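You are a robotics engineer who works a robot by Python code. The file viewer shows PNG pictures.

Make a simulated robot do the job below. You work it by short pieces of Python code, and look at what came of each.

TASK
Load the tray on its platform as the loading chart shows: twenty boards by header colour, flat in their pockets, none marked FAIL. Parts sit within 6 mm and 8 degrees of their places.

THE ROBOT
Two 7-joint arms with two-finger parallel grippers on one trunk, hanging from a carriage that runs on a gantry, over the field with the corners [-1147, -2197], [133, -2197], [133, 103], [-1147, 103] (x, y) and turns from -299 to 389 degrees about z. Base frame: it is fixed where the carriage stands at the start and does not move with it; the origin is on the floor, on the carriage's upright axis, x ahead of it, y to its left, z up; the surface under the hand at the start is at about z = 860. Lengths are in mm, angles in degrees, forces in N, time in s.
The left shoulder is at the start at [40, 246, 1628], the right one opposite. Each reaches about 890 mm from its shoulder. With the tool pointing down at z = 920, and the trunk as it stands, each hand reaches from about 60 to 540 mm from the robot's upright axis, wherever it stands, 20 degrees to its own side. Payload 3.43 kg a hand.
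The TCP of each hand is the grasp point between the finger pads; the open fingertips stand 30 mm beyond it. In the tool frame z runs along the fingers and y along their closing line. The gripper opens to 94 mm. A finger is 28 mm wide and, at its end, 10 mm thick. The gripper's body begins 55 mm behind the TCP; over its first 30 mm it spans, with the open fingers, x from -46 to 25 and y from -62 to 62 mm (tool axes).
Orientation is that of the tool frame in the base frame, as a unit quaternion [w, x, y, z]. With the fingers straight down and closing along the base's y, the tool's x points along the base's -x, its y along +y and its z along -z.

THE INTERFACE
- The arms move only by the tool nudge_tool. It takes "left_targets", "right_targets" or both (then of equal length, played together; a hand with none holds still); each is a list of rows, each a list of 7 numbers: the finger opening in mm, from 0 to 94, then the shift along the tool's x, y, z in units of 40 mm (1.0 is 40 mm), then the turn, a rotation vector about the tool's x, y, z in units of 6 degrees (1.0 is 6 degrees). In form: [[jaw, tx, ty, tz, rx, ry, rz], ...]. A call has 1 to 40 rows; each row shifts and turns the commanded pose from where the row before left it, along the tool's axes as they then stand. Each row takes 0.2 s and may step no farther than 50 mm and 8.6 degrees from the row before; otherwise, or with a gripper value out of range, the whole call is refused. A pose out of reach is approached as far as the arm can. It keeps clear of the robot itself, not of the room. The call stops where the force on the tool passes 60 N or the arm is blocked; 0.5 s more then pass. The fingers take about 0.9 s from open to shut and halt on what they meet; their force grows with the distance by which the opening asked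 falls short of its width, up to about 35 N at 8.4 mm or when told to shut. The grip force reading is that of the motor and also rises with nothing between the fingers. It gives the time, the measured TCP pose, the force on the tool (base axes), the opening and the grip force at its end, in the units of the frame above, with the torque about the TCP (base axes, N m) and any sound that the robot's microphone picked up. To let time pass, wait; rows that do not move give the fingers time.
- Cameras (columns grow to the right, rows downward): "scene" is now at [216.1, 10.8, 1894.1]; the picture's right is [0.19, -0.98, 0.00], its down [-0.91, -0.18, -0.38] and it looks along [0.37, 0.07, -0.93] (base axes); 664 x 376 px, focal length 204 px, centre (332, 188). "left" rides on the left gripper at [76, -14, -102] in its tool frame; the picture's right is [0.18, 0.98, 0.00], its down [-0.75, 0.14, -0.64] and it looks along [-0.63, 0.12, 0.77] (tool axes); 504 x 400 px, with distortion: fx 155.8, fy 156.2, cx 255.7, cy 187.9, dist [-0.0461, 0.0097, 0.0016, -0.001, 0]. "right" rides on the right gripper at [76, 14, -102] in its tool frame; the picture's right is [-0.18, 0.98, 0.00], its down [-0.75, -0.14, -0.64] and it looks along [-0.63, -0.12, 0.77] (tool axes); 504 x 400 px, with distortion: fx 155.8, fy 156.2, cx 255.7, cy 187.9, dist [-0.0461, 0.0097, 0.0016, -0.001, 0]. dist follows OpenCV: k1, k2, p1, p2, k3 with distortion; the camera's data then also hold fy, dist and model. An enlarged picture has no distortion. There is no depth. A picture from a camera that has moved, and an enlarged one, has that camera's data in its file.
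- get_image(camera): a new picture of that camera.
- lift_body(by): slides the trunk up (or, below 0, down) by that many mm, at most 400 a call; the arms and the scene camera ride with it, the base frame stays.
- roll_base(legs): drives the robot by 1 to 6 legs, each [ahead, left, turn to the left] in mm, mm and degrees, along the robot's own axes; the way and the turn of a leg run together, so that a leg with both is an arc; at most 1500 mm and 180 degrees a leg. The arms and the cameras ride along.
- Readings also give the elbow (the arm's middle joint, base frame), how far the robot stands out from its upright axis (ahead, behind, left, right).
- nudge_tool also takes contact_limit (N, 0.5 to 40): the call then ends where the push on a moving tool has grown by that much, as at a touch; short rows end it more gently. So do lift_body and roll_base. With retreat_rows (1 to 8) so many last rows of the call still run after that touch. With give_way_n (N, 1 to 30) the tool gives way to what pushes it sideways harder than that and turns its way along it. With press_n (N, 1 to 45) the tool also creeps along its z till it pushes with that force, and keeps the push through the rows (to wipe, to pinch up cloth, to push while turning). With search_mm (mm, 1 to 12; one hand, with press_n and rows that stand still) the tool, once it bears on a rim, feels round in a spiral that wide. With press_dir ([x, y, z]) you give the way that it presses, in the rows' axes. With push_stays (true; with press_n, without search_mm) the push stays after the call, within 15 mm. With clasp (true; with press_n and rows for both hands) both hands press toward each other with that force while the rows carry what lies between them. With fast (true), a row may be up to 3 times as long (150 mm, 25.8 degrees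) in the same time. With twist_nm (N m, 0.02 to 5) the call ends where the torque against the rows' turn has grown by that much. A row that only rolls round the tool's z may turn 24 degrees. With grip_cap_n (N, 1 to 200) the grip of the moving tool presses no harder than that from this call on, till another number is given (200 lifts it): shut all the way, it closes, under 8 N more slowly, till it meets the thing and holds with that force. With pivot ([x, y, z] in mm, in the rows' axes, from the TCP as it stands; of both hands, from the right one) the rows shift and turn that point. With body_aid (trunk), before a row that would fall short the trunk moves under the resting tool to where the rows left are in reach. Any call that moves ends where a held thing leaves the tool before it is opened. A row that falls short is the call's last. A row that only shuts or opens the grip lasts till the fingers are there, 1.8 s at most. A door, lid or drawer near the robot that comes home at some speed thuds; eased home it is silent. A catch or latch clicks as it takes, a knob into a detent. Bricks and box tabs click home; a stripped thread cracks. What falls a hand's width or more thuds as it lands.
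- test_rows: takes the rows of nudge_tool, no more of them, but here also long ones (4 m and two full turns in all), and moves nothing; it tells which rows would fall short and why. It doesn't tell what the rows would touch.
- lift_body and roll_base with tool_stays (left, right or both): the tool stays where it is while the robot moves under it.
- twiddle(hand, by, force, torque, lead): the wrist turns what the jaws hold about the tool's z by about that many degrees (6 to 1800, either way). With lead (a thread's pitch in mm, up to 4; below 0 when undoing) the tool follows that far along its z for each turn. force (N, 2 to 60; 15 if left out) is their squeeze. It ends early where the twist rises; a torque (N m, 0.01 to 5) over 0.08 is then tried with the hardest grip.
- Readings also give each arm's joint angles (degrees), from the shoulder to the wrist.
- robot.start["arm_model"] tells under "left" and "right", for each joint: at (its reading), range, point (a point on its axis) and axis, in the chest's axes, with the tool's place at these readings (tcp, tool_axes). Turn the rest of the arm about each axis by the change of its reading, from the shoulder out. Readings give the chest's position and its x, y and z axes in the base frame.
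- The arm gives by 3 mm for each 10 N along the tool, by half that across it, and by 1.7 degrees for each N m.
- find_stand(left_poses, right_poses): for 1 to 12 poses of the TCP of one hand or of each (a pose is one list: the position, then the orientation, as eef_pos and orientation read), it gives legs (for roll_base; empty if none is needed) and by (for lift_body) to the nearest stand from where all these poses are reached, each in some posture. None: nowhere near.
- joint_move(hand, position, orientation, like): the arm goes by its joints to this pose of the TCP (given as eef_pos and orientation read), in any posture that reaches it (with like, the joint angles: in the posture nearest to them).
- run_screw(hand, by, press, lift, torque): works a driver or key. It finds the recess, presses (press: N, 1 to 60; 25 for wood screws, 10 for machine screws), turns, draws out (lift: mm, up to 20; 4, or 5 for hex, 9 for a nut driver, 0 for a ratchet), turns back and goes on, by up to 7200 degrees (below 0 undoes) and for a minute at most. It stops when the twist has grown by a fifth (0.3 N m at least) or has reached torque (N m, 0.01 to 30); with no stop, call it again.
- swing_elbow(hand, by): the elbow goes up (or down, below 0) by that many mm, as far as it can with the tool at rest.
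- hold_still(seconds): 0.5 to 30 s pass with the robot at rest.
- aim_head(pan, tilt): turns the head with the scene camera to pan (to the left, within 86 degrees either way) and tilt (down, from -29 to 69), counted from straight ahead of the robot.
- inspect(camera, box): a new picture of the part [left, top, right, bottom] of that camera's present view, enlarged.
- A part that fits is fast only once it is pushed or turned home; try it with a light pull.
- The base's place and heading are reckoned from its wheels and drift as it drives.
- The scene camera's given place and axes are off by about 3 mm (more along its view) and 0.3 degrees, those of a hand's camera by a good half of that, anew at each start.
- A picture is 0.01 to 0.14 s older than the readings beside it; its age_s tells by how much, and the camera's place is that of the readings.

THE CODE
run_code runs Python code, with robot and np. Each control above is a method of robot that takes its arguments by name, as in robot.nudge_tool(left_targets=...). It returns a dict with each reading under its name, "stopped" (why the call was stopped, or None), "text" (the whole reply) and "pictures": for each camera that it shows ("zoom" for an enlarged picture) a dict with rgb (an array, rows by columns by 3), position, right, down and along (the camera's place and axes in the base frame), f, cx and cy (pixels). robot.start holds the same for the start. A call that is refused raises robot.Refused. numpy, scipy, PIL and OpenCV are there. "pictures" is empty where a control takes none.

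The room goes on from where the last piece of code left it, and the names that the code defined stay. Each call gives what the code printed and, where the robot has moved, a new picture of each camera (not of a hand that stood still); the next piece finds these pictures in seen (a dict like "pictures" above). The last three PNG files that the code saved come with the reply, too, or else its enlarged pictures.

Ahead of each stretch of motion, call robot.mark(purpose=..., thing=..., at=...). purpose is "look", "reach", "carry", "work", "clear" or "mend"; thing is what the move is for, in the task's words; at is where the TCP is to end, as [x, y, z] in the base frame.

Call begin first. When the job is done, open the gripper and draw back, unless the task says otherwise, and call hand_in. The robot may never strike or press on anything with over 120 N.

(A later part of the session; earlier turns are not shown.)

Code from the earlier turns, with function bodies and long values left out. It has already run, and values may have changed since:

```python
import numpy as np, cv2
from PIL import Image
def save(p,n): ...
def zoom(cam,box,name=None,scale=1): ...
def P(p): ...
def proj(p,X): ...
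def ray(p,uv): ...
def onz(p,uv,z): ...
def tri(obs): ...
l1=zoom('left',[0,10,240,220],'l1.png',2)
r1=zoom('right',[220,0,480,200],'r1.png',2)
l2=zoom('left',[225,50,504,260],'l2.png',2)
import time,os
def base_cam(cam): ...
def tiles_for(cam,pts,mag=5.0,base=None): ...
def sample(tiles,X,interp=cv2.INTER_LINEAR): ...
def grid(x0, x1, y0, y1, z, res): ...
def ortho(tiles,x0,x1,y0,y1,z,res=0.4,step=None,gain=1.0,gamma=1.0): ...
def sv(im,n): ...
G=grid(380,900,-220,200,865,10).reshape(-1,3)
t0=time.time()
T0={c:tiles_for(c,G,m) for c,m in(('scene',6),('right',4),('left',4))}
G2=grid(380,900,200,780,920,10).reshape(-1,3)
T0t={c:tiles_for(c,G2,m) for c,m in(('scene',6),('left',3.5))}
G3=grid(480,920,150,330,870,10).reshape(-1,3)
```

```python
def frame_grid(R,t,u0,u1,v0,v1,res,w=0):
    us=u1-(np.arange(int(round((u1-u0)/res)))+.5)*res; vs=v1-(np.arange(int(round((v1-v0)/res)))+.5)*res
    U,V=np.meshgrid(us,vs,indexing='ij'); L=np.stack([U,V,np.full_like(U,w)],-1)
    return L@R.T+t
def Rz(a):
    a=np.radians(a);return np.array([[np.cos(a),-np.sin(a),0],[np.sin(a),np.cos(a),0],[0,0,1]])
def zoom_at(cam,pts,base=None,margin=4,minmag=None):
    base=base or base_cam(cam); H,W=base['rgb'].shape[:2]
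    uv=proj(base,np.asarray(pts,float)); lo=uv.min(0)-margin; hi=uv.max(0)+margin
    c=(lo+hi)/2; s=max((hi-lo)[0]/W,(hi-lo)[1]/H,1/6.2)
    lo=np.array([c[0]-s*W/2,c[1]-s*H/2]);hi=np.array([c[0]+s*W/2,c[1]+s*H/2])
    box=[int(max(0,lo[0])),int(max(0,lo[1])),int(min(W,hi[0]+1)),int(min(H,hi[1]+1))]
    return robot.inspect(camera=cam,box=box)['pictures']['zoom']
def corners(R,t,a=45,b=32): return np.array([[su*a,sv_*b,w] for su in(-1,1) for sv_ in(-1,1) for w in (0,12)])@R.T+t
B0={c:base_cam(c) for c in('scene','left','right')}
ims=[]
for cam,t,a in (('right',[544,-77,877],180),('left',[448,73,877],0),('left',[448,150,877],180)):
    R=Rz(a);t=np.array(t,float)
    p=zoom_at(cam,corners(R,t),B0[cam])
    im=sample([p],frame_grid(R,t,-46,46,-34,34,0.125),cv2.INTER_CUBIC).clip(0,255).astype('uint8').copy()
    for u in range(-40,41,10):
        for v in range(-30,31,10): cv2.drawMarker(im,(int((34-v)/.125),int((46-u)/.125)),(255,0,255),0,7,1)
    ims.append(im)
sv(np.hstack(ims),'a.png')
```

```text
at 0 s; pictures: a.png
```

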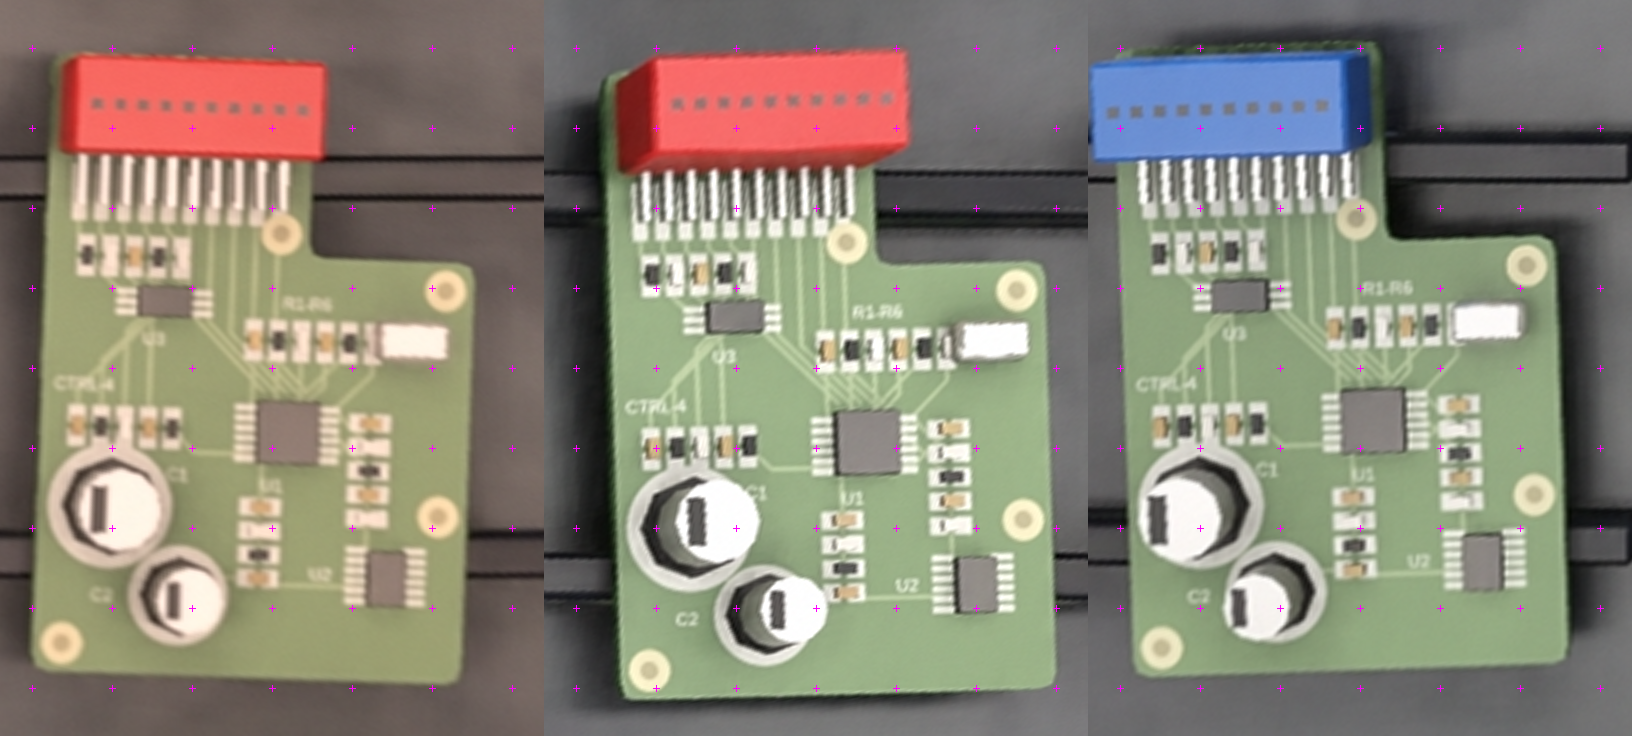

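```python
from scipy.spatial.transform import Rotation as Rot
from scipy.optimize import least_squares
HOLES=np.array([[-35.2,23.3,0],[-17.8,-23.1,0],[10.4,-23.2,0],[16.9,-2.4,0]])
RES=0.2
def ring_tpl(res=RES):
    n=int(3.4/res); yy,xx=np.mgrid[-n:n+1,-n:n+1]*res; r=np.hypot(xx,yy)
    t=np.zeros(r.shape+(3,),np.float32); t[:]=(125,165,105); t[r<2.6]=(230,225,175); t[r<1.1]=(180,175,135)
    return cv2.GaussianBlur(t,(0,0),0.35/res),n
def feat(im): return (im[...,0]*0.75+im[...,1]*0.25).astype(np.float32)
def find_rings(tiles,R,t,rad=6,thr=0.6,holes=None):
    holes=HOLES if holes is None else holes
    tp,n=ring_tpl(); out={}
    for i,h in enumerate(holes):
        m=rad+3.6
        g=frame_grid(R,t,h[0]-m,h[0]+m,h[1]-m,h[1]+m,RES)
        im=sample(tiles,g,cv2.INTER_CUBIC)
        s=cv2.matchTemplate(feat(im),feat(tp),cv2.TM_CCOEFF_NORMED)
        # ring must be yellowish and the surround green
        yy,xx=np.mgrid[-n:n+1,-n:n+1]*RES; r=np.hypot(xx,yy); k=((r>1.4)&(r<2.3)).astype(np.float32);k/=k.sum()
        mean=cv2.filter2D(im,-1,k)[n:-n,n:-n]
        k2=((r>2.9)&(r<3.4)).astype(np.float32);k2/=k2.sum(); m2=cv2.filter2D(im,-1,k2)[n:-n,n:-n]
        ok=(mean[...,1]>mean[...,2]*1.12)&(m2[...,1]>m2[...,2]*1.12)&(mean[...,1]>mean[...,0]*0.8)
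        s2=np.where(ok,s,-1)
        r0,c0=np.unravel_index(np.argmax(s2),s.shape)
        if s2[r0,c0]<thr or r0 in(0,s.shape[0]-1) or c0 in(0,s.shape[1]-1): continue
        dr=0.5*(s[r0-1,c0]-s[r0+1,c0])/(s[r0-1,c0]-2*s[r0,c0]+s[r0+1,c0]-1e-9);dc=0.5*(s[r0,c0-1]-s[r0,c0+1])/(s[r0,c0-1]-2*s[r0,c0]+s[r0,c0+1]-1e-9)
        u=h[0]+m-(r0+np.clip(dr,-1,1)+n+.5)*RES; v=h[1]+m-(c0+np.clip(dc,-1,1)+n+.5)*RES
        X=R@np.array([u,v,0])+t; d=X-tiles[0]['position']
        ax=np.array([tiles[0]['right'],tiles[0]['down'],tiles[0]['along']]); dc_=ax@d
        out[i]=dict(X=X,cam=dc_/np.linalg.norm(dc_),s=float(s[r0,c0]),uv=(u,v))
    return out
init={'B5':(448,150,180),'R3':(448,73,0),'R4':(448,-4,0),'YF':(448,-79,180),'R5':(448,-155,0),'Y4':(543,73,0),'B4':(543,-3,180),'R2':(543,-79,180),
'Y1':(638,73,0),'Y2':(638,-3,180),'Y3':(638,-79,0),'W4':(638,-155,0),'BF':(733,-3,0),'R1':(733,-79,0),'W3':(828,-168,174),'W2':(750,92,38)}
POSE={k:(Rz(v[2]),np.array([v[0],v[1],877.])) for k,v in init.items()}
OBS={}
for k,(R,t) in POSE.items():
    for c in B0:
        o=find_rings(T0[c],R,t+(np.array([0,4,0]) if c=='scene' else 0),rad=7,thr=0.65)
        OBS[k,c]=o
    print(k,{c:[(i,round(o['s'],2),tuple(np.round(np.array(o['uv'])-HOLES[i,:2],1))) for i,o in OBS[k,c].items()] for c in B0})
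```

```text
p.float64(2.3), np.float64(0.8))), (3, 0.66, (np.float64(1.2), np.float64(1.1)))], 'left': [(0, 0.98, (np.float64(0.2), np.float64(1.4))), (1, 0.98, (np.float64(2.0), np.float64(1.3))), (2, 0.96, (np.float64(2.4), np.float64(2.3))), (3, 0.79, (np.float64(1.6), np.float64(2.8)))], 'right': []}
R3 {'scene': [(0, 0.95, (np.float64(-2.1), np.float64(-0.6))), (1, 0.97, (np.float64(-0.7), np.float64(-0.5))), (2, 0.95, (np.float64(-0.5), np.float64(0.5))), (3, 0.81, (np.float64(-1.3), np.float64(0.7)))], 'left': [(0, 0.97, (np.float64(-2.6), np.float64(-2.5))), (1, 0.99, (np.float64(-1.1), np.float64(-2.8))), (2, 0.98, (np.float64(-0.7), np.float64(-1.9))), (3, 0.83, (np.float64(-1.3), np.float64(-1.5)))], 'right': []}
R4 {'scene': [(0, 0.95, (np.float64(-1.5), np.float64(1.4))), (1, 0.97, (np.float64(-1.1), np.float64(1.2))), (2, 0.95, (np.float64(-1.0), np.float64(1.3))), (3, 0.78, (np.float64(-1.2), np.float64(1.6)))], 'left': [(0, 0.97, (np.float64(-2.1), np.float64(-1.1))), (1, 0.99, (np.float64(-1.8), np.float64(-1.8))), (2, 0.96, (np.float64(-1.2), np.float64(-1.6))), (3, 0.83, (np.float64(-1.4), np.float64(-1.3)))], 'right': [(3, 0.82, (np.float64(-4.3), np.float64(-3.4)))]}
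YF {'scene': [(0, 0.95, (np.float64(1.0), np.float64(-0.5))), (2, 0.94, (np.float64(0.9), np.float64(-1.0))), (3, 0.75, (np.float64(0.8), np.float64(-1.0)))], 'left': [(0, 0.97, (np.float64(1.4), np.float64(3.2))), (2, 0.97, (np.float64(1.5), np.float64(2.2))), (3, 0.8, (np.float64(1.6), np.float64(2.3)))], 'right': [(0, 0.96, (np.float64(-2.6), np.float64(0.0)))]}
R5 {'scene': [(0, 0.94, (np.float64(-0.5), np.float64(1.8))), (1, 0.97, (np.float64(-1.4), np.float64(1.0))), (2, 0.95, (np.float64(-1.2), np.float64(0.5))), (3, 0.78, (np.float64(-1.0), np.float64(0.5)))], 'left': [(0, 0.97, (np.float64(-1.7), np.float64(-2.1))), (2, 0.97, (np.float64(-2.0), np.float64(-3.8))), (3, 0.84, (np.float64(-1.5), np.float64(-3.7)))], 'right': [(2, 0.96, (np.float64(2.4), np.float64(0.7))), (3, 0.83, (np.float64(2.8), np.float64(0.5)))]}
Y4 {'scene': [(0, 0.94, (np.float64(-2.4), np.float64(1.0))), (1, 0.97, (np.float64(-3.0), np.float64(0.5))), (2, 0.94, (np.float64(-2.8), np.float64(0.2))), (3, 0.78, (np.float64(-2.7), np.float64(0.3)))], 'left': [(0, 0.96, (np.float64(-2.1), np.float64(-1.1))), (1, 0.99, (np.float64(-2.7), np.float64(-2.1))), (2, 0.96, (np.float64(-2.2), np.float64(-2.4))), (3, 0.82, (np.float64(-1.8), np.float64(-2.2)))], 'right': [(0, 0.97, (np.float64(1.4), np.float64(-1.0))), (1, 0.99, (np.float64(0.7), np.float64(-1.3))), (2, 0.96, (np.float64(0.7), np.float64(-1.6))), (3, 0.84, (np.float64(1.0), np.float64(-1.7)))]}
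B4 {'scene': [(0, 0.95, (np.float64(2.4), np.float64(-0.6))), (1, 0.96, (np.float64(2.3), np.float64(-1.0))), (2, 0.95, (np.float64(2.5), np.float64(-1.0))), (3, 0.74, (np.float64(2.3), np.float64(-0.9)))], 'left': [(0, 0.96, (np.float64(1.6), np.float64(2.6))), (1, 0.98, (np.float64(1.6), np.float64(1.7))), (2, 0.97, (np.float64(2.1), np.float64(1.7))), (3, 0.85, (np.float64(2.2), np.float64(2.0)))], 'right': [(0, 0.97, (np.float64(-0.9), np.float64(0.6))), (1, 0.99, (np.float64(-1.2), np.float64(0.6))), (2, 0.98, (np.float64(-1.1), np.float64(0.5))), (3, 0.82, (np.float64(-1.2), np.float64(0.5)))]}
R2 {'scene': [(0, 0.95, (np.float64(3.0), np.float64(0.2))), (1, 0.95, (np.float64(1.5), np.float64(-0.6))), (2, 0.94, (np.float64(1.6), np.float64(-1.5))), (3, 0.82, (np.float64(2.3), np.float64(-1.6)))], 'left': [(0, 0.96, (np.float64(2.4), np.float64(4.2))), (1, 0.99, (np.float64(0.9), np.float64(2.7))), (2, 0.96, (np.float64(1.5), np.float64(1.8))), (3, 0.84, (np.float64(2.1), np.float64(1.9)))], 'right': [(0, 0.97, (np.float64(-0.1), np.float64(0.9))), (1, 0.99, (np.float64(-1.9), np.float64(0.3))), (2, 0.97, (np.float64(-1.8), np.float64(-0.6))), (3, 0.81, (np.float64(-1.3), np.float64(-0.8)))]}
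Y1 {'scene': [(0, 0.95, (np.float64(-4.1), np.float64(0.7))), (1, 0.96, (np.float64(-4.0), np.float64(0.4))), (2, 0.94, (np.float64(-3.7), np.float64(0.5))), (3, 0.8, (np.float64(-3.7), np.float64(0.8)))], 'left': [(1, 0.98, (np.float64(-3.0), np.float64(-2.3)))], 'right': [(0, 0.98, (np.float64(-0.8), np.float64(-1.6))), (1, 0.98, (np.float64(-0.9), np.float64(-1.6))), (2, 0.96, (np.float64(-0.8), np.float64(-1.5))), (3, 0.85, (np.float64(-0.8), np.float64(-1.5)))]}
Y2 {'scene': [(0, 0.95, (np.float64(4.1), np.float64(-0.1))), (1, 0.96, (np.float64(3.1), np.float64(-0.9))), (2, 0.96, (np.float64(3.3), np.float64(-1.4))), (3, 0.79, (np.float64(3.6), np.float64(-1.4)))], 'left': [(0, 0.96, (np.float64(2.7), np.float64(3.2))), (1, 0.98, (np.float64(1.9), np.float64(2.1))), (2, 0.96, (np.float64(2.4), np.float64(1.5))), (3, 0.85, (np.float64(2.7), np.float64(1.6)))], 'right': [(0, 0.96, (np.float64(1.4), np.float64(1.3))), (1, 0.98, (np.float64(0.3), np.float64(1.0))), (2, 0.97, (np.float64(0.4), np.float64(0.4))), (3, 0.84, (np.float64(0.6), np.float64(0.2)))]}
Y3 {'scene': [(0, 0.93, (np.float64(-4.6), np.float64(0.2))), (1, 0.96, (np.float64(-3.4), np.float64(0.4))), (2, 0.94, (np.float64(-3.0), np.float64(1.2))), (3, 0.84, (np.float64(-3.6), np.float64(1.6)))], 'left': [(0, 0.96, (np.float64(-3.6), np.float64(-3.3))), (1, 0.98, (np.float64(-2.3), np.float64(-3.6))), (2, 0.85, (np.float64(-2.0), np.float64(-2.7))), (3, 0.82, (np.float64(-2.4), np.float64(-2.2)))], 'right': [(0, 0.96, (np.float64(-1.4), np.float64(-0.8))), (1, 0.98, (np.float64(-0.3), np.float64(-0.4))), (2, 0.97, (np.float64(-0.3), np.float64(0.3))), (3, 0.85, (np.float64(-0.8), np.float64(0.4)))]}
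W4 {'scene': [(0, 0.95, (np.float64(-4.5), np.float64(0.5))), (1, 0.97, (np.float64(-3.2), np.float64(0.6))), (2, 0.93, (np.float64(-2.9), np.float64(1.5))), (3, 0.83, (np.float64(-3.5), np.float64(1.7)))], 'left': [(0, 0.96, (np.float64(-3.6), np.float64(-3.6))), (1, 0.98, (np.float64(-2.3), np.float64(-3.9))), (2, 0.88, (np.float64(-2.1), np.float64(-3.1))), (3, 0.85, (np.float64(-2.5), np.float64(-2.6)))], 'right': [(0, 0.97, (np.float64(-1.4), np.float64(-0.1))), (1, 0.98, (np.float64(-0.4), np.float64(0.4))), (2, 0.97, (np.float64(-0.3), np.float64(1.1))), (3, 0.85, (np.float64(-0.8), np.float64(1.3)))]}
BF {'scene': [(0, 0.92, (np.float64(-4.8), np.float64(2.1))), (2, 0.92, (np.float64(-5.8), np.float64(0.6))), (3, 0.8, (np.float64(-5.3), np.float64(0.6)))], 'left': [], 'right': [(0, 0.95, (np.float64(-2.0), np.float64(0.1))), (3, 0.85, (np.float64(-3.0), np.float64(-1.2)))]}
R1 {'scene': [(0, 0.92, (np.float64(-5.9), np.float64(0.2))), (1, 0.95, (np.float64(-4.5), np.float64(0.5))), (2, 0.92, (np.float64(-4.4), np.float64(1.5))), (3, 0.84, (np.float64(-5.1), np.float64(2.0)))], 'left': [(0, 0.95, (np.float64(-4.4), np.float64(-3.3))), (1, 0.97, (np.float64(-2.9), np.float64(-3.6))), (2, 0.81, (np.float64(-2.4), np.float64(-2.6))), (3, 0.84, (np.float64(-2.9), np.float64(-2.1)))], 'right': [(0, 0.96, (np.float64(-3.5), np.float64(-1.1))), (1, 0.97, (np.float64(-2.3), np.float64(-0.6))), (2, 0.93, (np.float64(-2.2), np.float64(0.3))), (3, 0.83, (np.float64(-2.8), np.float64(0.5)))]}
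W3 {'scene': [(0, 0.95, (np.float64(6.5), np.float64(2.1))), (1, 0.96, (np.float64(6.0), np.float64(1.7))), (2, 0.95, (np.float64(6.3), np.float64(1.5))), (3, 0.72, (np.float64(6.0), np.float64(1.6)))], 'left': [(1, 0.93, (np.float64(2.6), np.float64(6.0))), (2, 0.93, (np.float64(3.2), np.float64(5.8))), (3, 0.81, (np.float64(3.0), np.float64(5.9)))], 'right': [(0, 0.9, (np.float64(4.7), np.float64(2.9))), (1, 0.93, (np.float64(4.2), np.float64(2.7))), (2, 0.92, (np.float64(4.3), np.float64(2.4)))]}
W2 {'scene': [(0, 0.92, (np.float64(-0.3), np.float64(-2.9))), (1, 0.97, (np.float64(1.0), np.float64(-2.7))), (2, 0.94, (np.float64(1.2), np.float64(-1.7))), (3, 0.84, (np.float64(0.6), np.float64(-1.3)))], 'left': [], 'right': [(0, 0.94, (np.float64(0.3), np.float64(-6.6))), (1, 0.96, (np.float64(1.4), np.float64(-6.0))), (2, 0.87, (np.float64(1.4), np.float64(-5.1))), (3, 0.83, (np.float64(0.8), np.float64(-4.9)))]}
at 0 s; pictures: none, as the robot has not moved
```

```python
np.set_printoptions(precision=2,suppress=True,linewidth=150)
def axes(p): 
    A=np.array([p['right'],p['down'],p['along']]); U,_,V=np.linalg.svd(A); return U@V
cams=['scene','left','right']; names=list(init)
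def unpack(x):
    C={c:(x[6*i:6*i+3],x[6*i+3:6*i+6]) for i,c in enumerate(cams)}; o=18
    Hh=HOLES.copy(); Hh[:,:2]+=x[o:o+8].reshape(4,2); o+=8
    z=x[o];o+=1
    Bp={k:(Rz(init[k][2]+x[o+3*i+2]),np.array([init[k][0]+x[o+3*i],init[k][1]+x[o+3*i+1],877+z])) for i,k in enumerate(names)}
    return C,Hh,Bp
def resid(x):
    C,Hh,Bp=unpack(x); r=[]
    for c in cams:
        A=axes(B0[c]); dp,dr=C[c]; A2=Rot.from_rotvec(np.radians(dr)).as_matrix()@A; pos=B0[c]['position']+A.T@dp
        for k in names:
            for i,o in OBS[k,c].items():
                if o['s']<0.7: continue
                X=Bp[k][0]@Hh[i]+Bp[k][1]; d=A2@(X-pos)
                r+=list(np.cross(d,o['cam'])/0.15)
        s=(3,0.3) if c=='scene' else (1.7,0.17)
        r+=list(dp/s[0]*1.5)+list(dr/s[1]*1.5)
    dH=(Hh-HOLES)[:,:2]; r+=list(dH.mean(0)/0.01)+[np.sum(np.cross(HOLES[:,:2]-HOLES[:,:2].mean(0),dH))/1.]
    return np.array(r)
s=least_squares(resid,np.zeros(27+3*len(names)),loss='soft_l1')
C0,Hh,Bp=unpack(s.x); print(C0); print(Hh); print(np.sqrt(np.mean(s.fun**2))*0.15, np.abs(s.fun).max()*.15)
cov=np.linalg.inv(s.jac.T@s.jac); print(np.sqrt(np.diag(cov))[:30])
for k in names: print(k,Bp[k][1],round(np.degrees(np.arctan2(Bp[k][0][1,0],Bp[k][0][0,0])),1))
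```

```text
{'scene': (array([1.35, 2.42, 0.57]), array([-0.18, -0.15, -0.05])), 'left': (array([0.13, 0.17, 2.65]), array([ 0.06, -0.05,  0.  ])), 'right': (array([ 0.07,  0.32, -4.3 ]), array([ 0.02, -0.04, -0.  ]))}
[[-35.28  23.46   0.  ]
 [-17.89 -23.24   0.  ]
 [ 10.54 -23.26   0.  ]
 [ 16.93  -2.36   0.  ]]
0.3689854385611381 5.797531866839762
[1.38 1.61 1.81 0.07 0.07 0.07 1.01 0.89 3.09 0.03 0.06 0.06 0.96 0.92 3.28 0.05 0.07 0.06 0.12 0.12 0.05 0.07 0.07 0.07 0.1  0.03 3.83 2.12 0.92
 0.14]
B5 [448.23 149.55 878.34] -178.1
R3 [448.1   73.57 878.34] 1.6
R4 [448.08  -2.12 878.34] 0.2
YF [448.27 -77.49 878.34] 179.5
R5 [ 448.14 -153.43  878.34] -1.2
Y4 [541.72  73.61 878.34] -0.7
B4 [541.86  -1.79 878.34] 179.8
R2 [541.86 -77.46 878.34] 178.0
Y1 [635.39  73.65 878.34] 0.1
Y2 [635.51  -1.78 878.34] 178.7
Y3 [635.38 -77.71 878.34] 1.5
W4 [ 635.38 -153.39  878.34] 1.4
BF [728.98  -2.05 878.34] -1.6
R1 [728.96 -77.7  878.34] 1.7
W3 [ 822.83 -169.1   878.34] 173.4
W2 [752.94  90.57 878.34] 39.7
at 0 s; pictures: none, as the robot has not moved
```

```python
def show_res(x):
    C,Hh,Bp=unpack(x)
    for c in cams:
        A=axes(B0[c]); dp,dr=C[c]; A2=Rot.from_rotvec(np.radians(dr)).as_matrix()@A; pos=B0[c]['position']+A.T@dp
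        print(c)
        for k in names:
            out=[]
            for i,o in OBS[k,c].items():
                X=Bp[k][0]@Hh[i]+Bp[k][1]; d=A2.T@o['cam']; Y=pos+d*(X[2]-pos[2])/d[2]
                out.append('%d:%.2f,%.2f'%(i,*(Y-X)[:2]))
            print('  ',k,out)
show_res(s.x)
```

```text
scene
   B5 ['0:0.04,-0.03', '1:-0.04,-0.01', '2:-0.02,0.03', '3:0.19,0.14']
   R3 ['0:-0.01,0.01', '1:0.02,-0.03', '2:0.00,0.04', '3:-0.06,-0.04']
   R4 ['0:0.03,0.03', '1:0.08,0.04', '2:0.01,-0.02', '3:-0.06,0.08']
   YF ['0:-0.00,0.07', '2:0.01,-0.05', '3:0.17,-0.02']
   R5 ['0:0.09,0.05', '1:0.10,-0.04', '2:0.05,0.00', '3:-0.04,-0.04']
   Y4 ['0:0.02,-0.04', '1:0.00,0.03', '2:-0.06,-0.01', '3:-0.10,0.05']
   B4 ['0:-0.03,-0.06', '1:-0.09,0.01', '2:-0.03,0.01', '3:0.09,0.06']
   R2 ['0:-0.05,0.06', '1:-0.04,-0.05', '2:-0.00,-0.01', '3:-0.02,-0.00']
   Y1 ['0:-0.00,-0.05', '1:-0.01,0.03', '2:0.01,-0.02', '3:0.20,0.14']
   Y2 ['0:0.05,-0.04', '1:0.07,0.00', '2:0.04,0.05', '3:0.10,0.01']
   Y3 ['0:-0.15,-0.02', '1:-0.14,-0.02', '2:0.05,-0.01', '3:0.09,0.02']
   W4 ['0:-0.13,-0.00', '1:-0.10,-0.10', '2:-0.00,-0.04', '3:0.11,-0.11']
   BF ['0:-0.09,-0.00', '2:-0.05,-0.03', '3:0.03,-0.01']
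   R1 ['0:0.08,-0.03', '1:0.05,-0.01', '2:-0.05,0.02', '3:0.00,0.16']
   W3 ['0:-0.07,-0.00', '1:-0.05,-0.06', '2:-0.14,0.02', '3:0.17,-0.05']
   W2 ['0:-0.04,0.03', '1:-0.00,-0.04', '2:-0.04,-0.03', '3:0.00,0.15']
left
   B5 ['0:-0.00,-0.02', '1:-0.04,-0.01', '2:-0.02,-0.02', '3:0.09,0.06']
   R3 ['0:0.03,0.02', '1:0.04,-0.02', '2:-0.03,0.01', '3:0.01,0.01']
   R4 ['0:0.01,0.01', '1:0.04,0.00', '2:0.09,0.03', '3:-0.01,0.02']
   YF ['0:-0.08,0.02', '2:-0.04,-0.04', '3:0.04,0.06']
   R5 ['0:-0.11,0.02', '2:-0.06,-0.01', '3:-0.04,-0.04']
   Y4 ['0:0.03,-0.00', '1:0.00,-0.03', '2:0.02,-0.03', '3:0.19,-0.04']
   B4 ['0:0.08,-0.04', '1:0.03,-0.00', '2:-0.01,-0.02', '3:0.00,-0.01']
   R2 ['0:0.04,-0.10', '1:0.02,-0.01', '2:-0.03,-0.02', '3:0.00,0.05']
   Y1 ['1:-0.14,-0.01']
   Y2 ['0:-0.01,-0.02', '1:-0.11,0.02', '2:-0.13,0.03', '3:-0.08,0.05']
   Y3 ['0:0.04,-0.03', '1:0.05,-0.07', '2:-0.11,0.00', '3:0.04,-0.01']
   W4 ['0:0.01,0.00', '1:0.07,0.02', '2:-0.18,0.04', '3:-0.00,0.03']
   BF []
   R1 ['0:0.01,0.03', '1:-0.05,-0.02', '2:0.01,-0.05', '3:0.19,-0.05']
   W3 ['1:0.02,0.04', '2:-0.12,0.07', '3:0.27,0.17']
   W2 []
right
   B5 []
   R3 []
   R4 ['3:-7.13,-3.77']
   YF ['0:-0.07,0.00']
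   R5 ['2:-0.02,0.03', '3:0.06,0.02']
   Y4 ['0:-0.05,0.02', '1:-0.02,-0.01', '2:-0.02,0.01', '3:0.06,0.02']
   B4 ['0:-0.04,0.03', '1:-0.00,-0.01', '2:0.01,-0.03', '3:0.02,0.00']
   R2 ['0:-0.02,0.04', '1:0.02,0.00', '2:0.02,-0.03', '3:0.07,0.01']
   Y1 ['0:0.00,-0.01', '1:-0.06,-0.02', '2:-0.04,-0.02', '3:0.11,0.02']
   Y2 ['0:0.03,0.01', '1:0.01,-0.03', '2:-0.03,0.01', '3:0.02,0.01']
   Y3 ['0:-0.02,0.03', '1:-0.01,0.06', '2:0.02,0.01', '3:0.12,-0.01']
   W4 ['0:-0.02,0.02', '1:0.01,0.05', '2:0.03,0.04', '3:0.16,0.10']
   BF ['0:0.06,0.01', '3:0.06,0.05']
   R1 ['0:-0.07,-0.03', '1:-0.09,-0.04', '2:-0.09,-0.01', '3:0.07,-0.01']
   W3 ['0:0.05,-0.02', '1:-0.04,-0.07', '2:-0.12,0.01']
   W2 ['0:0.14,-0.03', '1:-0.04,-0.04', '2:-0.05,-0.06', '3:0.02,0.06']
at 0 s; pictures: none, as the robot has not moved
```

```python
OBS['R4','right']={}
s=least_squares(resid,s.x,loss='soft_l1'); C0,Hh,Bp=unpack(s.x); print(C0,Bp['B5'][1])
HOLES0=HOLES.copy(); HOLES=Hh.copy(); POSE.update(Bp)
CORR=dict(C0)
def corr(p,c):
    q=dict(p); A=axes(p); dp,dr=CORR[c]; A2=Rot.from_rotvec(np.radians(dr)).as_matrix()@A
    q['position']=np.array(p['position'],float)+A.T@dp; q['right'],q['down'],q['along']=A2; return q
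odd={'B1':(850,205),'B2':(860,62),'W1':(730,225),'B3':(645,182),'Y5':(552,192),'W5':(545,-195)}
TO={}
for c in cams:
    row=[]
    for k,(x,y) in odd.items():
        pts=corners(np.eye(3),np.array([x,y,868.]),55,55)
        try: TO[k,c]=[corr(zoom_at(c,pts,B0[c]),c)]
        except Exception as e: print(k,c,e); TO[k,c]=[]
        im=ortho(TO[k,c],x-55,x+55,y-55,y+55,870,0.25,20); cv2.putText(im,k,(200,430),0,0.7,(0,0,255),2); row.append(im)
    sv(np.vstack([np.hstack(row[:3]),np.hstack(row[3:])]),c+'_odd.png')
```

```text
{'scene': (array([1.16, 1.96, 0.51]), array([-0.17, -0.16, -0.05])), 'left': (array([0.32, 0.06, 3.48]), array([ 0.06, -0.04,  0.01])), 'right': (array([-0.13,  0.46, -3.48]), array([ 0.02, -0.04,  0.  ]))} [448.7  149.66 877.28]
at 0 s; pictures: scene_odd.png, left_odd.png, right_odd.png
```

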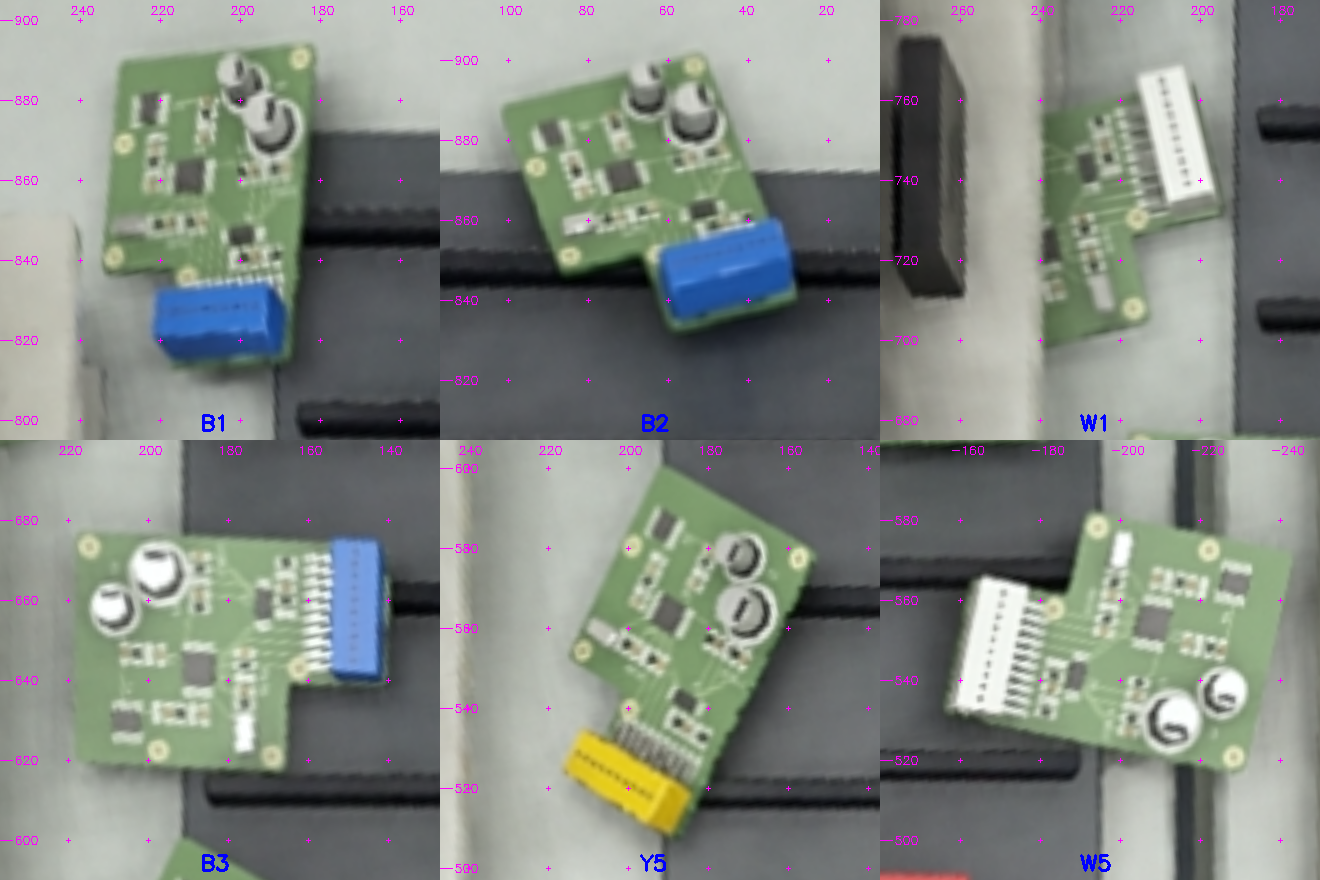

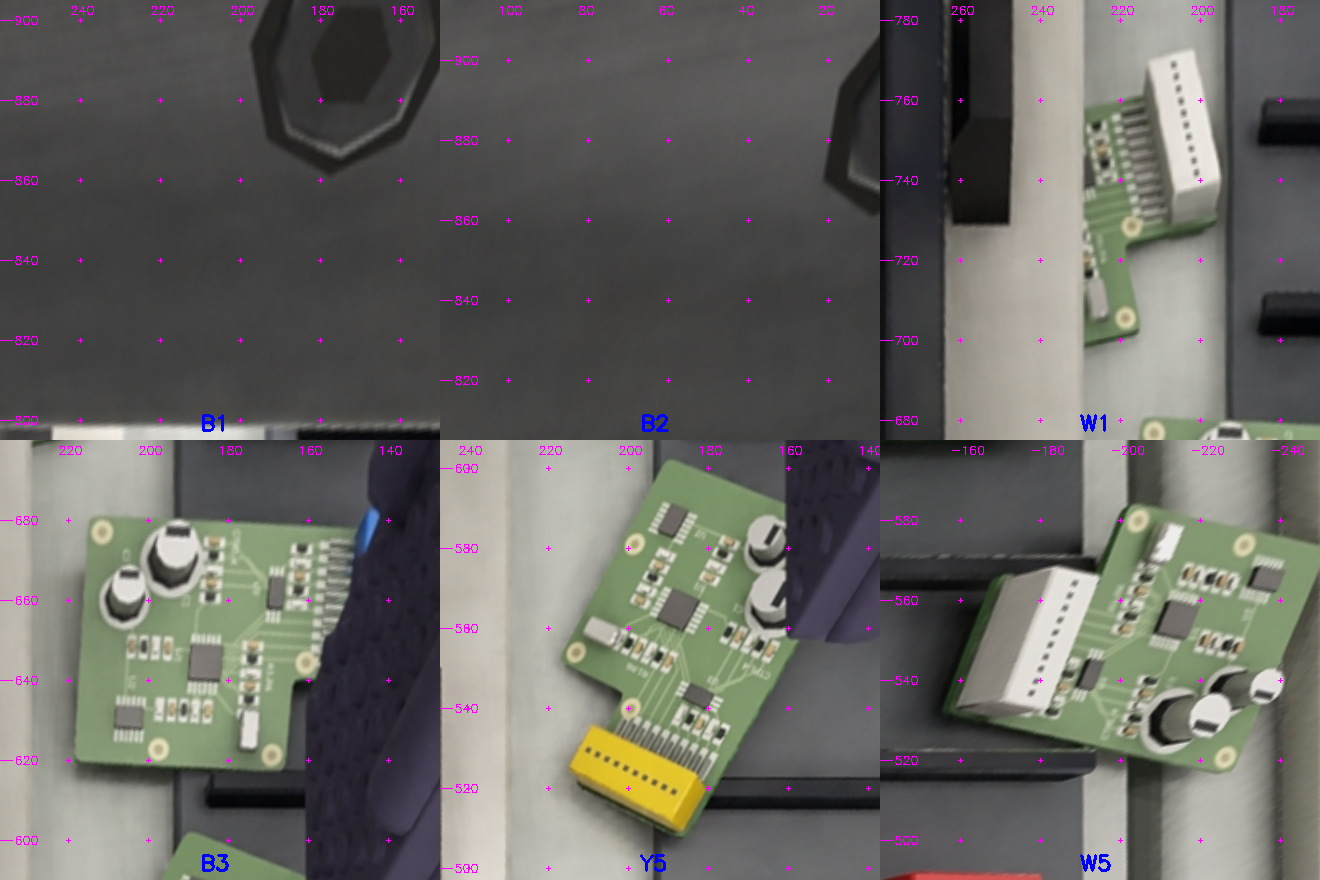

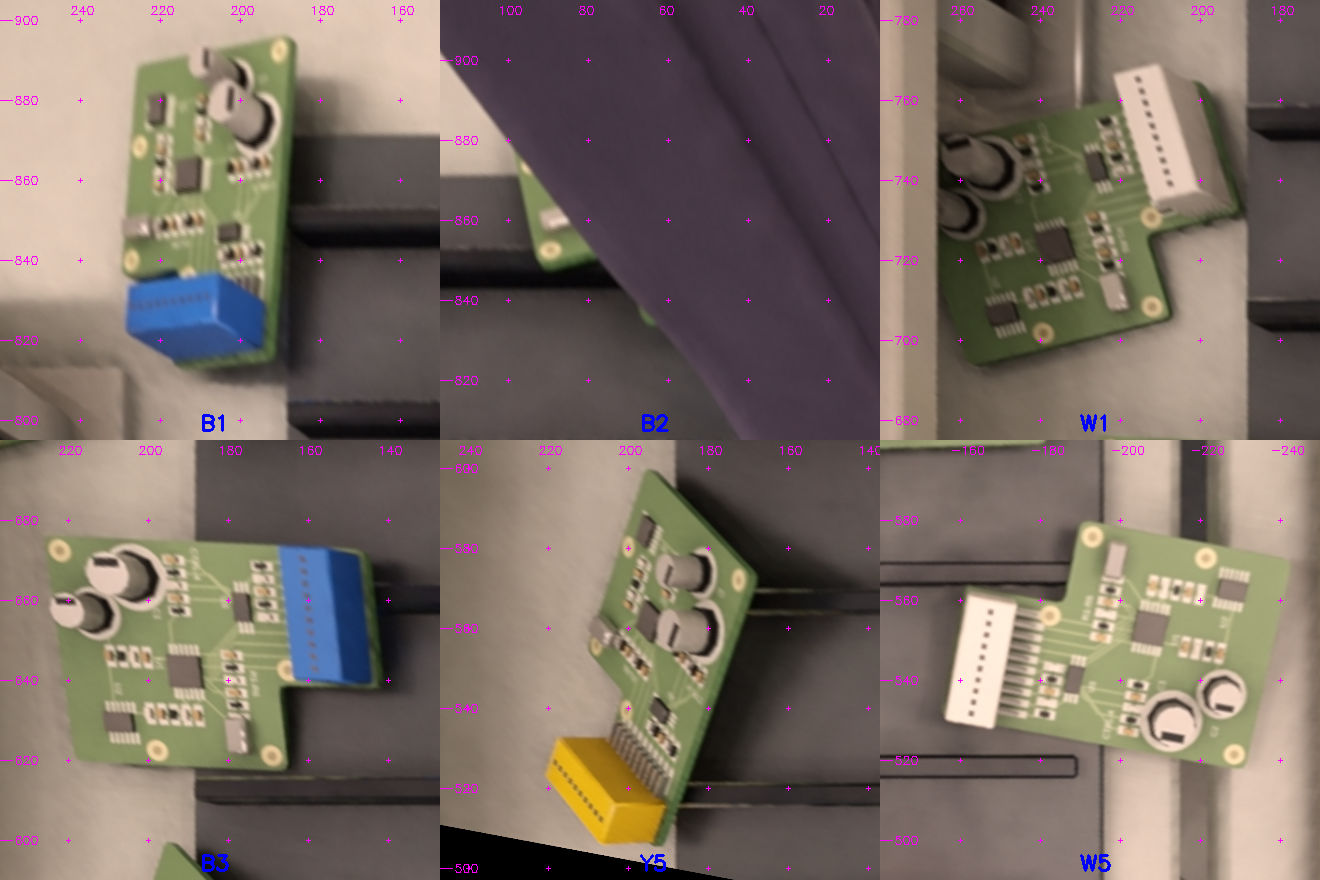

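```python
picks={
('B1','scene'):{0:(300,58),1:(124,143),2:(114,257),3:(187,276)},('B1','right'):{0:(280,50),1:(139,147),2:(131,260)},
('B2','scene'):{0:(694,65),1:(535,167),2:(570,256)},('B2','right'):{1:(525,167),2:(550,250)},
('W1','scene'):{2:(1133,308),3:(1137,217)},('W1','left'):{2:(1125,317),3:(1132,226)},('W1','right'):{1:(1043,333),2:(1151,307),3:(1151,217)},
('B3','scene'):{0:(89,547),1:(158,750),2:(272,756),3:(299,668)},('B3','left'):{0:(102,532),1:(158,749),2:(272,755),3:(306,663)},('B3','right'):{0:(59,550),1:(157,750),2:(272,756),3:(287,670)},
('Y5','scene'):{0:(799,558),1:(633,545),2:(582,650),3:(628,713)},('Y5','left'):{1:(635,544),2:(576,652),3:(630,708)},('Y5','right'):{0:(739,580),1:(628,546),2:(597,647)},
('W5','scene'):{0:(1233,756),1:(1208,550),2:(1097,526),3:(1053,609)},('W5','left'):{0:(1225,757),1:(1244,545),2:(1137,520)},('W5','right'):{0:(1234,754),1:(1206,558),2:(1092,537),3:(1050,616)}}
def fit_pose(rays,R0,t0,prior=None):
    # rays: (hole index, camera position, point on the ray)
    def f(x):
        R=Rot.from_rotvec(np.radians(x[3:])).as_matrix()@R0; t=t0+x[:3]; r=[]
        for i,c,X in rays:
            d=(X-c)/np.linalg.norm(X-c); r+=list(np.cross(R@HOLES[i]+t-c,d))
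        if prior is not None: r+=list(x*prior)
        return np.array(r)
    s=least_squares(f,np.zeros(6),loss='soft_l1',f_scale=0.2)
    return Rot.from_rotvec(np.radians(s.x[3:])).as_matrix()@R0,t0+s.x[:3],np.sqrt(np.mean(s.fun**2))
def desc(R,t): 
    e=Rot.from_matrix(R).as_euler('ZYX',degrees=True); return 't %s yaw %.1f pitch(header down) %.1f roll %.1f'%(np.round(t,1),*e)
yaw0={'B1':175,'B2':200,'W1':-75,'B3':-92,'Y5':150,'W5':78}
for n,(k,(x,y)) in enumerate(odd.items()):
    rays=[]
    for c in cams:
        for i,(cc,rr) in picks.get((k,c),{}).items():
            X=np.array([x+55-(rr-440*(n//3)+.5)*.25,y+55-(cc-440*(n%3)+.5)*.25,870]); rays.append((i,TO[k,c][0]['position'],X))
    R,t,e=fit_pose(rays,Rz(yaw0[k]),np.array([x,y,870.]))
    POSE[k]=(R,t); print(k,desc(R,t),round(e,2))
OUT=np.array([[-38.9,27,0],[-38.9,-27,0],[14,-27,0],[14,-6,0],[39,-6,0],[39,27,0]],float)
for k in odd:
    R,t=POSE[k]; print(k,'corner z',(OUT@R.T+t)[:,2])
```

```text
B1 t [852.6 209.3 870.6] yaw 175.0 pitch(header down) 0.6 roll 15.3 0.07
B2 t [861.6  64.9 875.7] yaw -160.9 pitch(header down) -13.2 roll -4.4 0.29
W1 t [731.1 233.5 865.4] yaw -76.8 pitch(header down) -0.7 roll 4.4 0.07
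B3 t [644.2 178.4 874.9] yaw -92.6 pitch(header down) 0.5 roll 11.9 0.06
Y5 t [552.4 189.3 875.7] yaw 149.9 pitch(header down) 12.8 roll 21.2 0.23
W5 t [ 550.4 -198.5  874.5] yaw 79.7 pitch(header down) -3.1 roll -11.0 0.08
B1 corner z [878.19 863.93 863.36 868.91 868.64 877.36]
B2 corner z [864.87 868.89 880.93 879.37 885.06 882.6 ]
W1 corner z [867.03 862.92 863.52 865.12 865.41 867.92]
B3 corner z [880.84 869.73 869.26 873.58 873.36 880.15]
Y5 corner z [893.86 874.83 863.1  870.5  864.96 876.59]
W5 corner z [867.3  877.56 880.4  876.41 877.76 871.49]
at 0 s; pictures: none, as the robot has not moved
```

```python
hl=corr(zoom('scene',[235,150,305,210],'a.png',2),'scene')
hr=corr(zoom('scene',[375,130,445,200],'b.png',2),'scene')
pr=corr(zoom('right',[390,20,504,190],'c.png',2),'right')
```

```text
at 0 s; pictures: a.png, b.png, c.png
```

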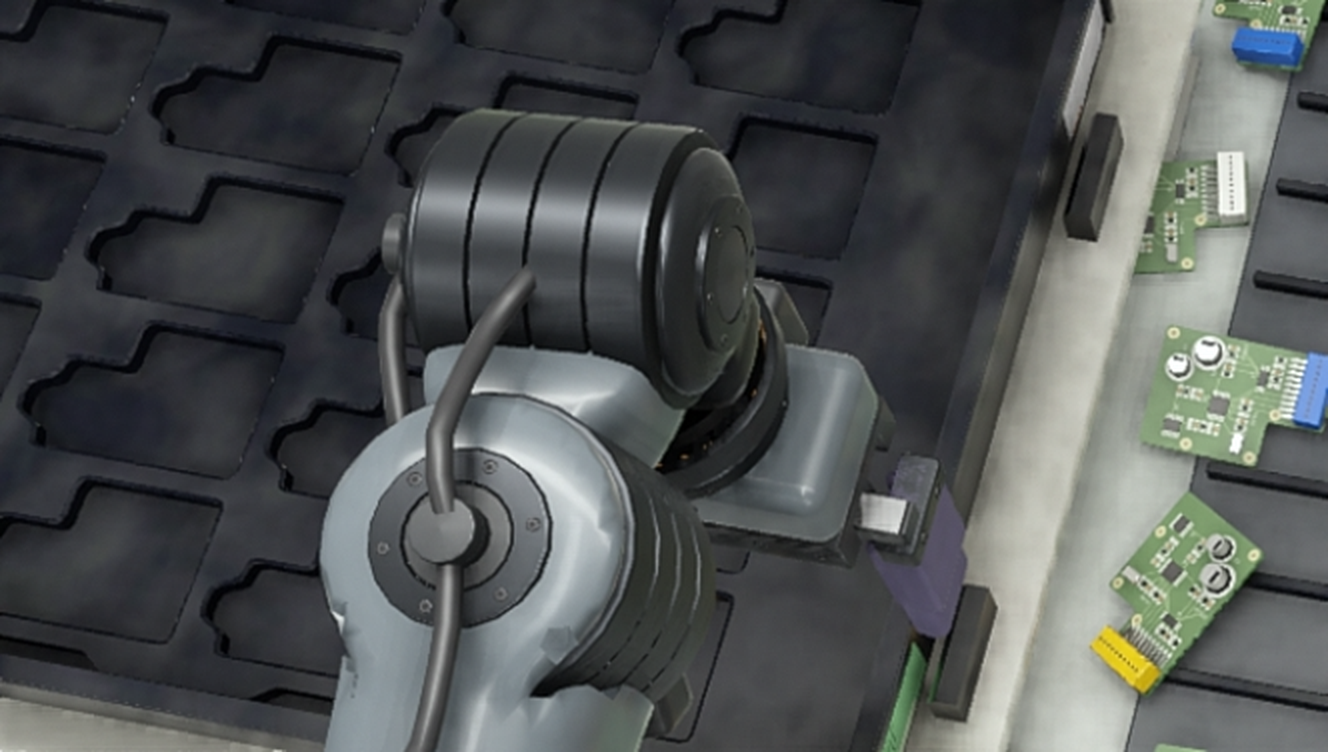

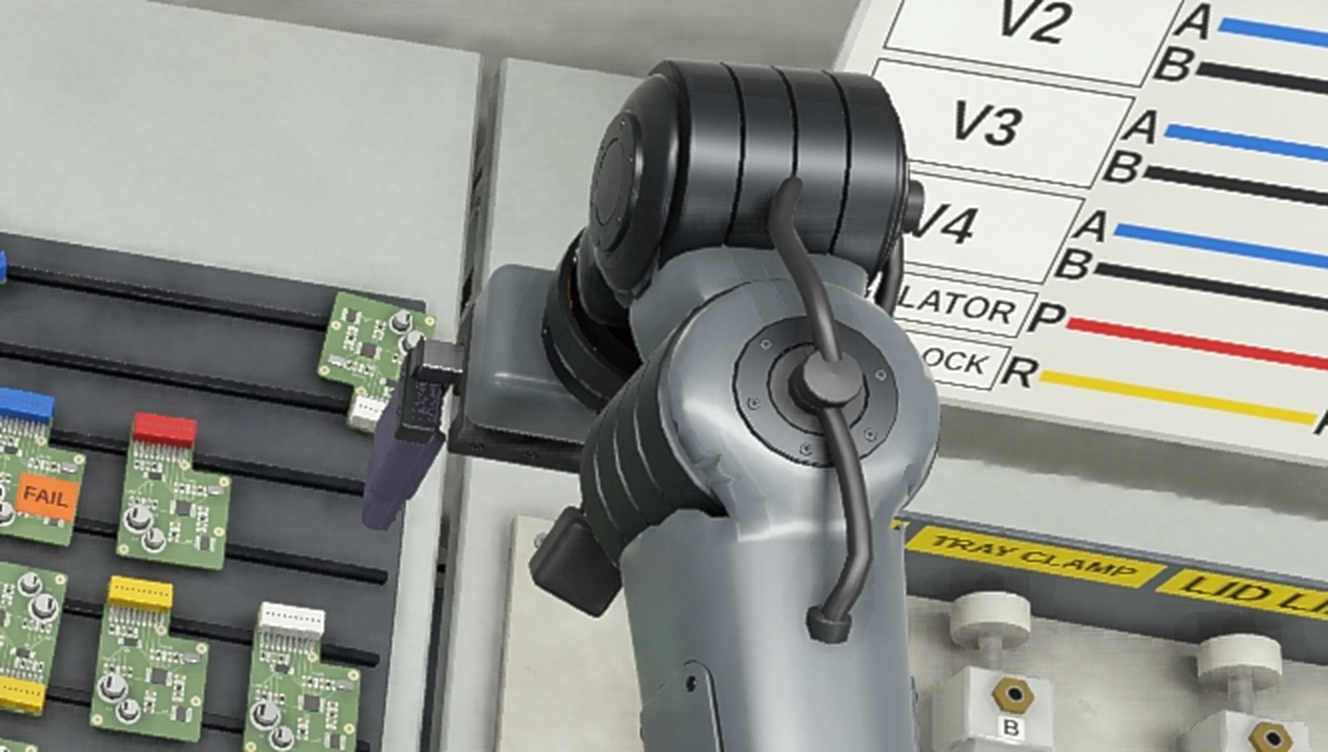

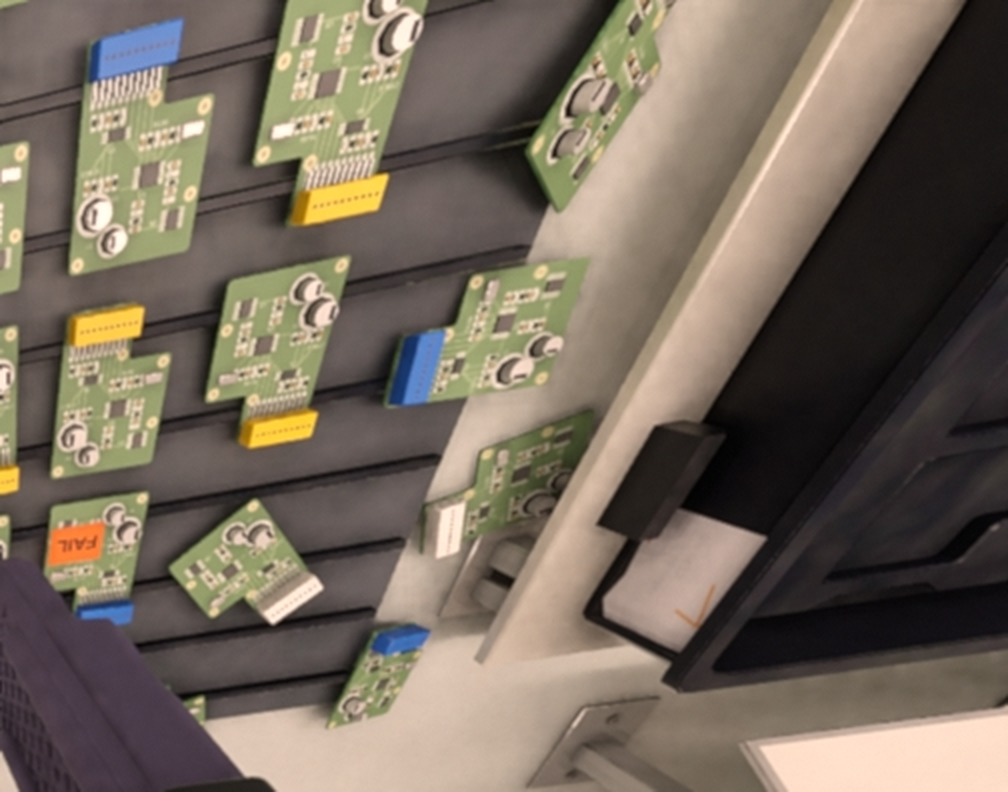

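```python
TC={c:[corr(p,c) for p in T0[c]] for c in cams}
pk={}
ims=[]
for c,(x,y) in (('left',(465,380)),('left',(465,592)),('left',(535,592)),('scene',(465,592)),('scene',(745,380)),('scene',(745,592))):
    pts=corners(np.eye(3),np.array([x,y,940.]),42,62)
    p=corr(zoom_at(c,pts,B0[c],margin=1),c)
    im=ortho([p],x-42,x+42,y-62,y+62,946,0.2,10,gain=1.6,gamma=0.7); ims.append(im)
sv(np.vstack([np.hstack(ims[0:2]),np.hstack(ims[2:4]),np.hstack(ims[4:6])]),'a.png')
```

```text
at 0 s; pictures: a.png
```

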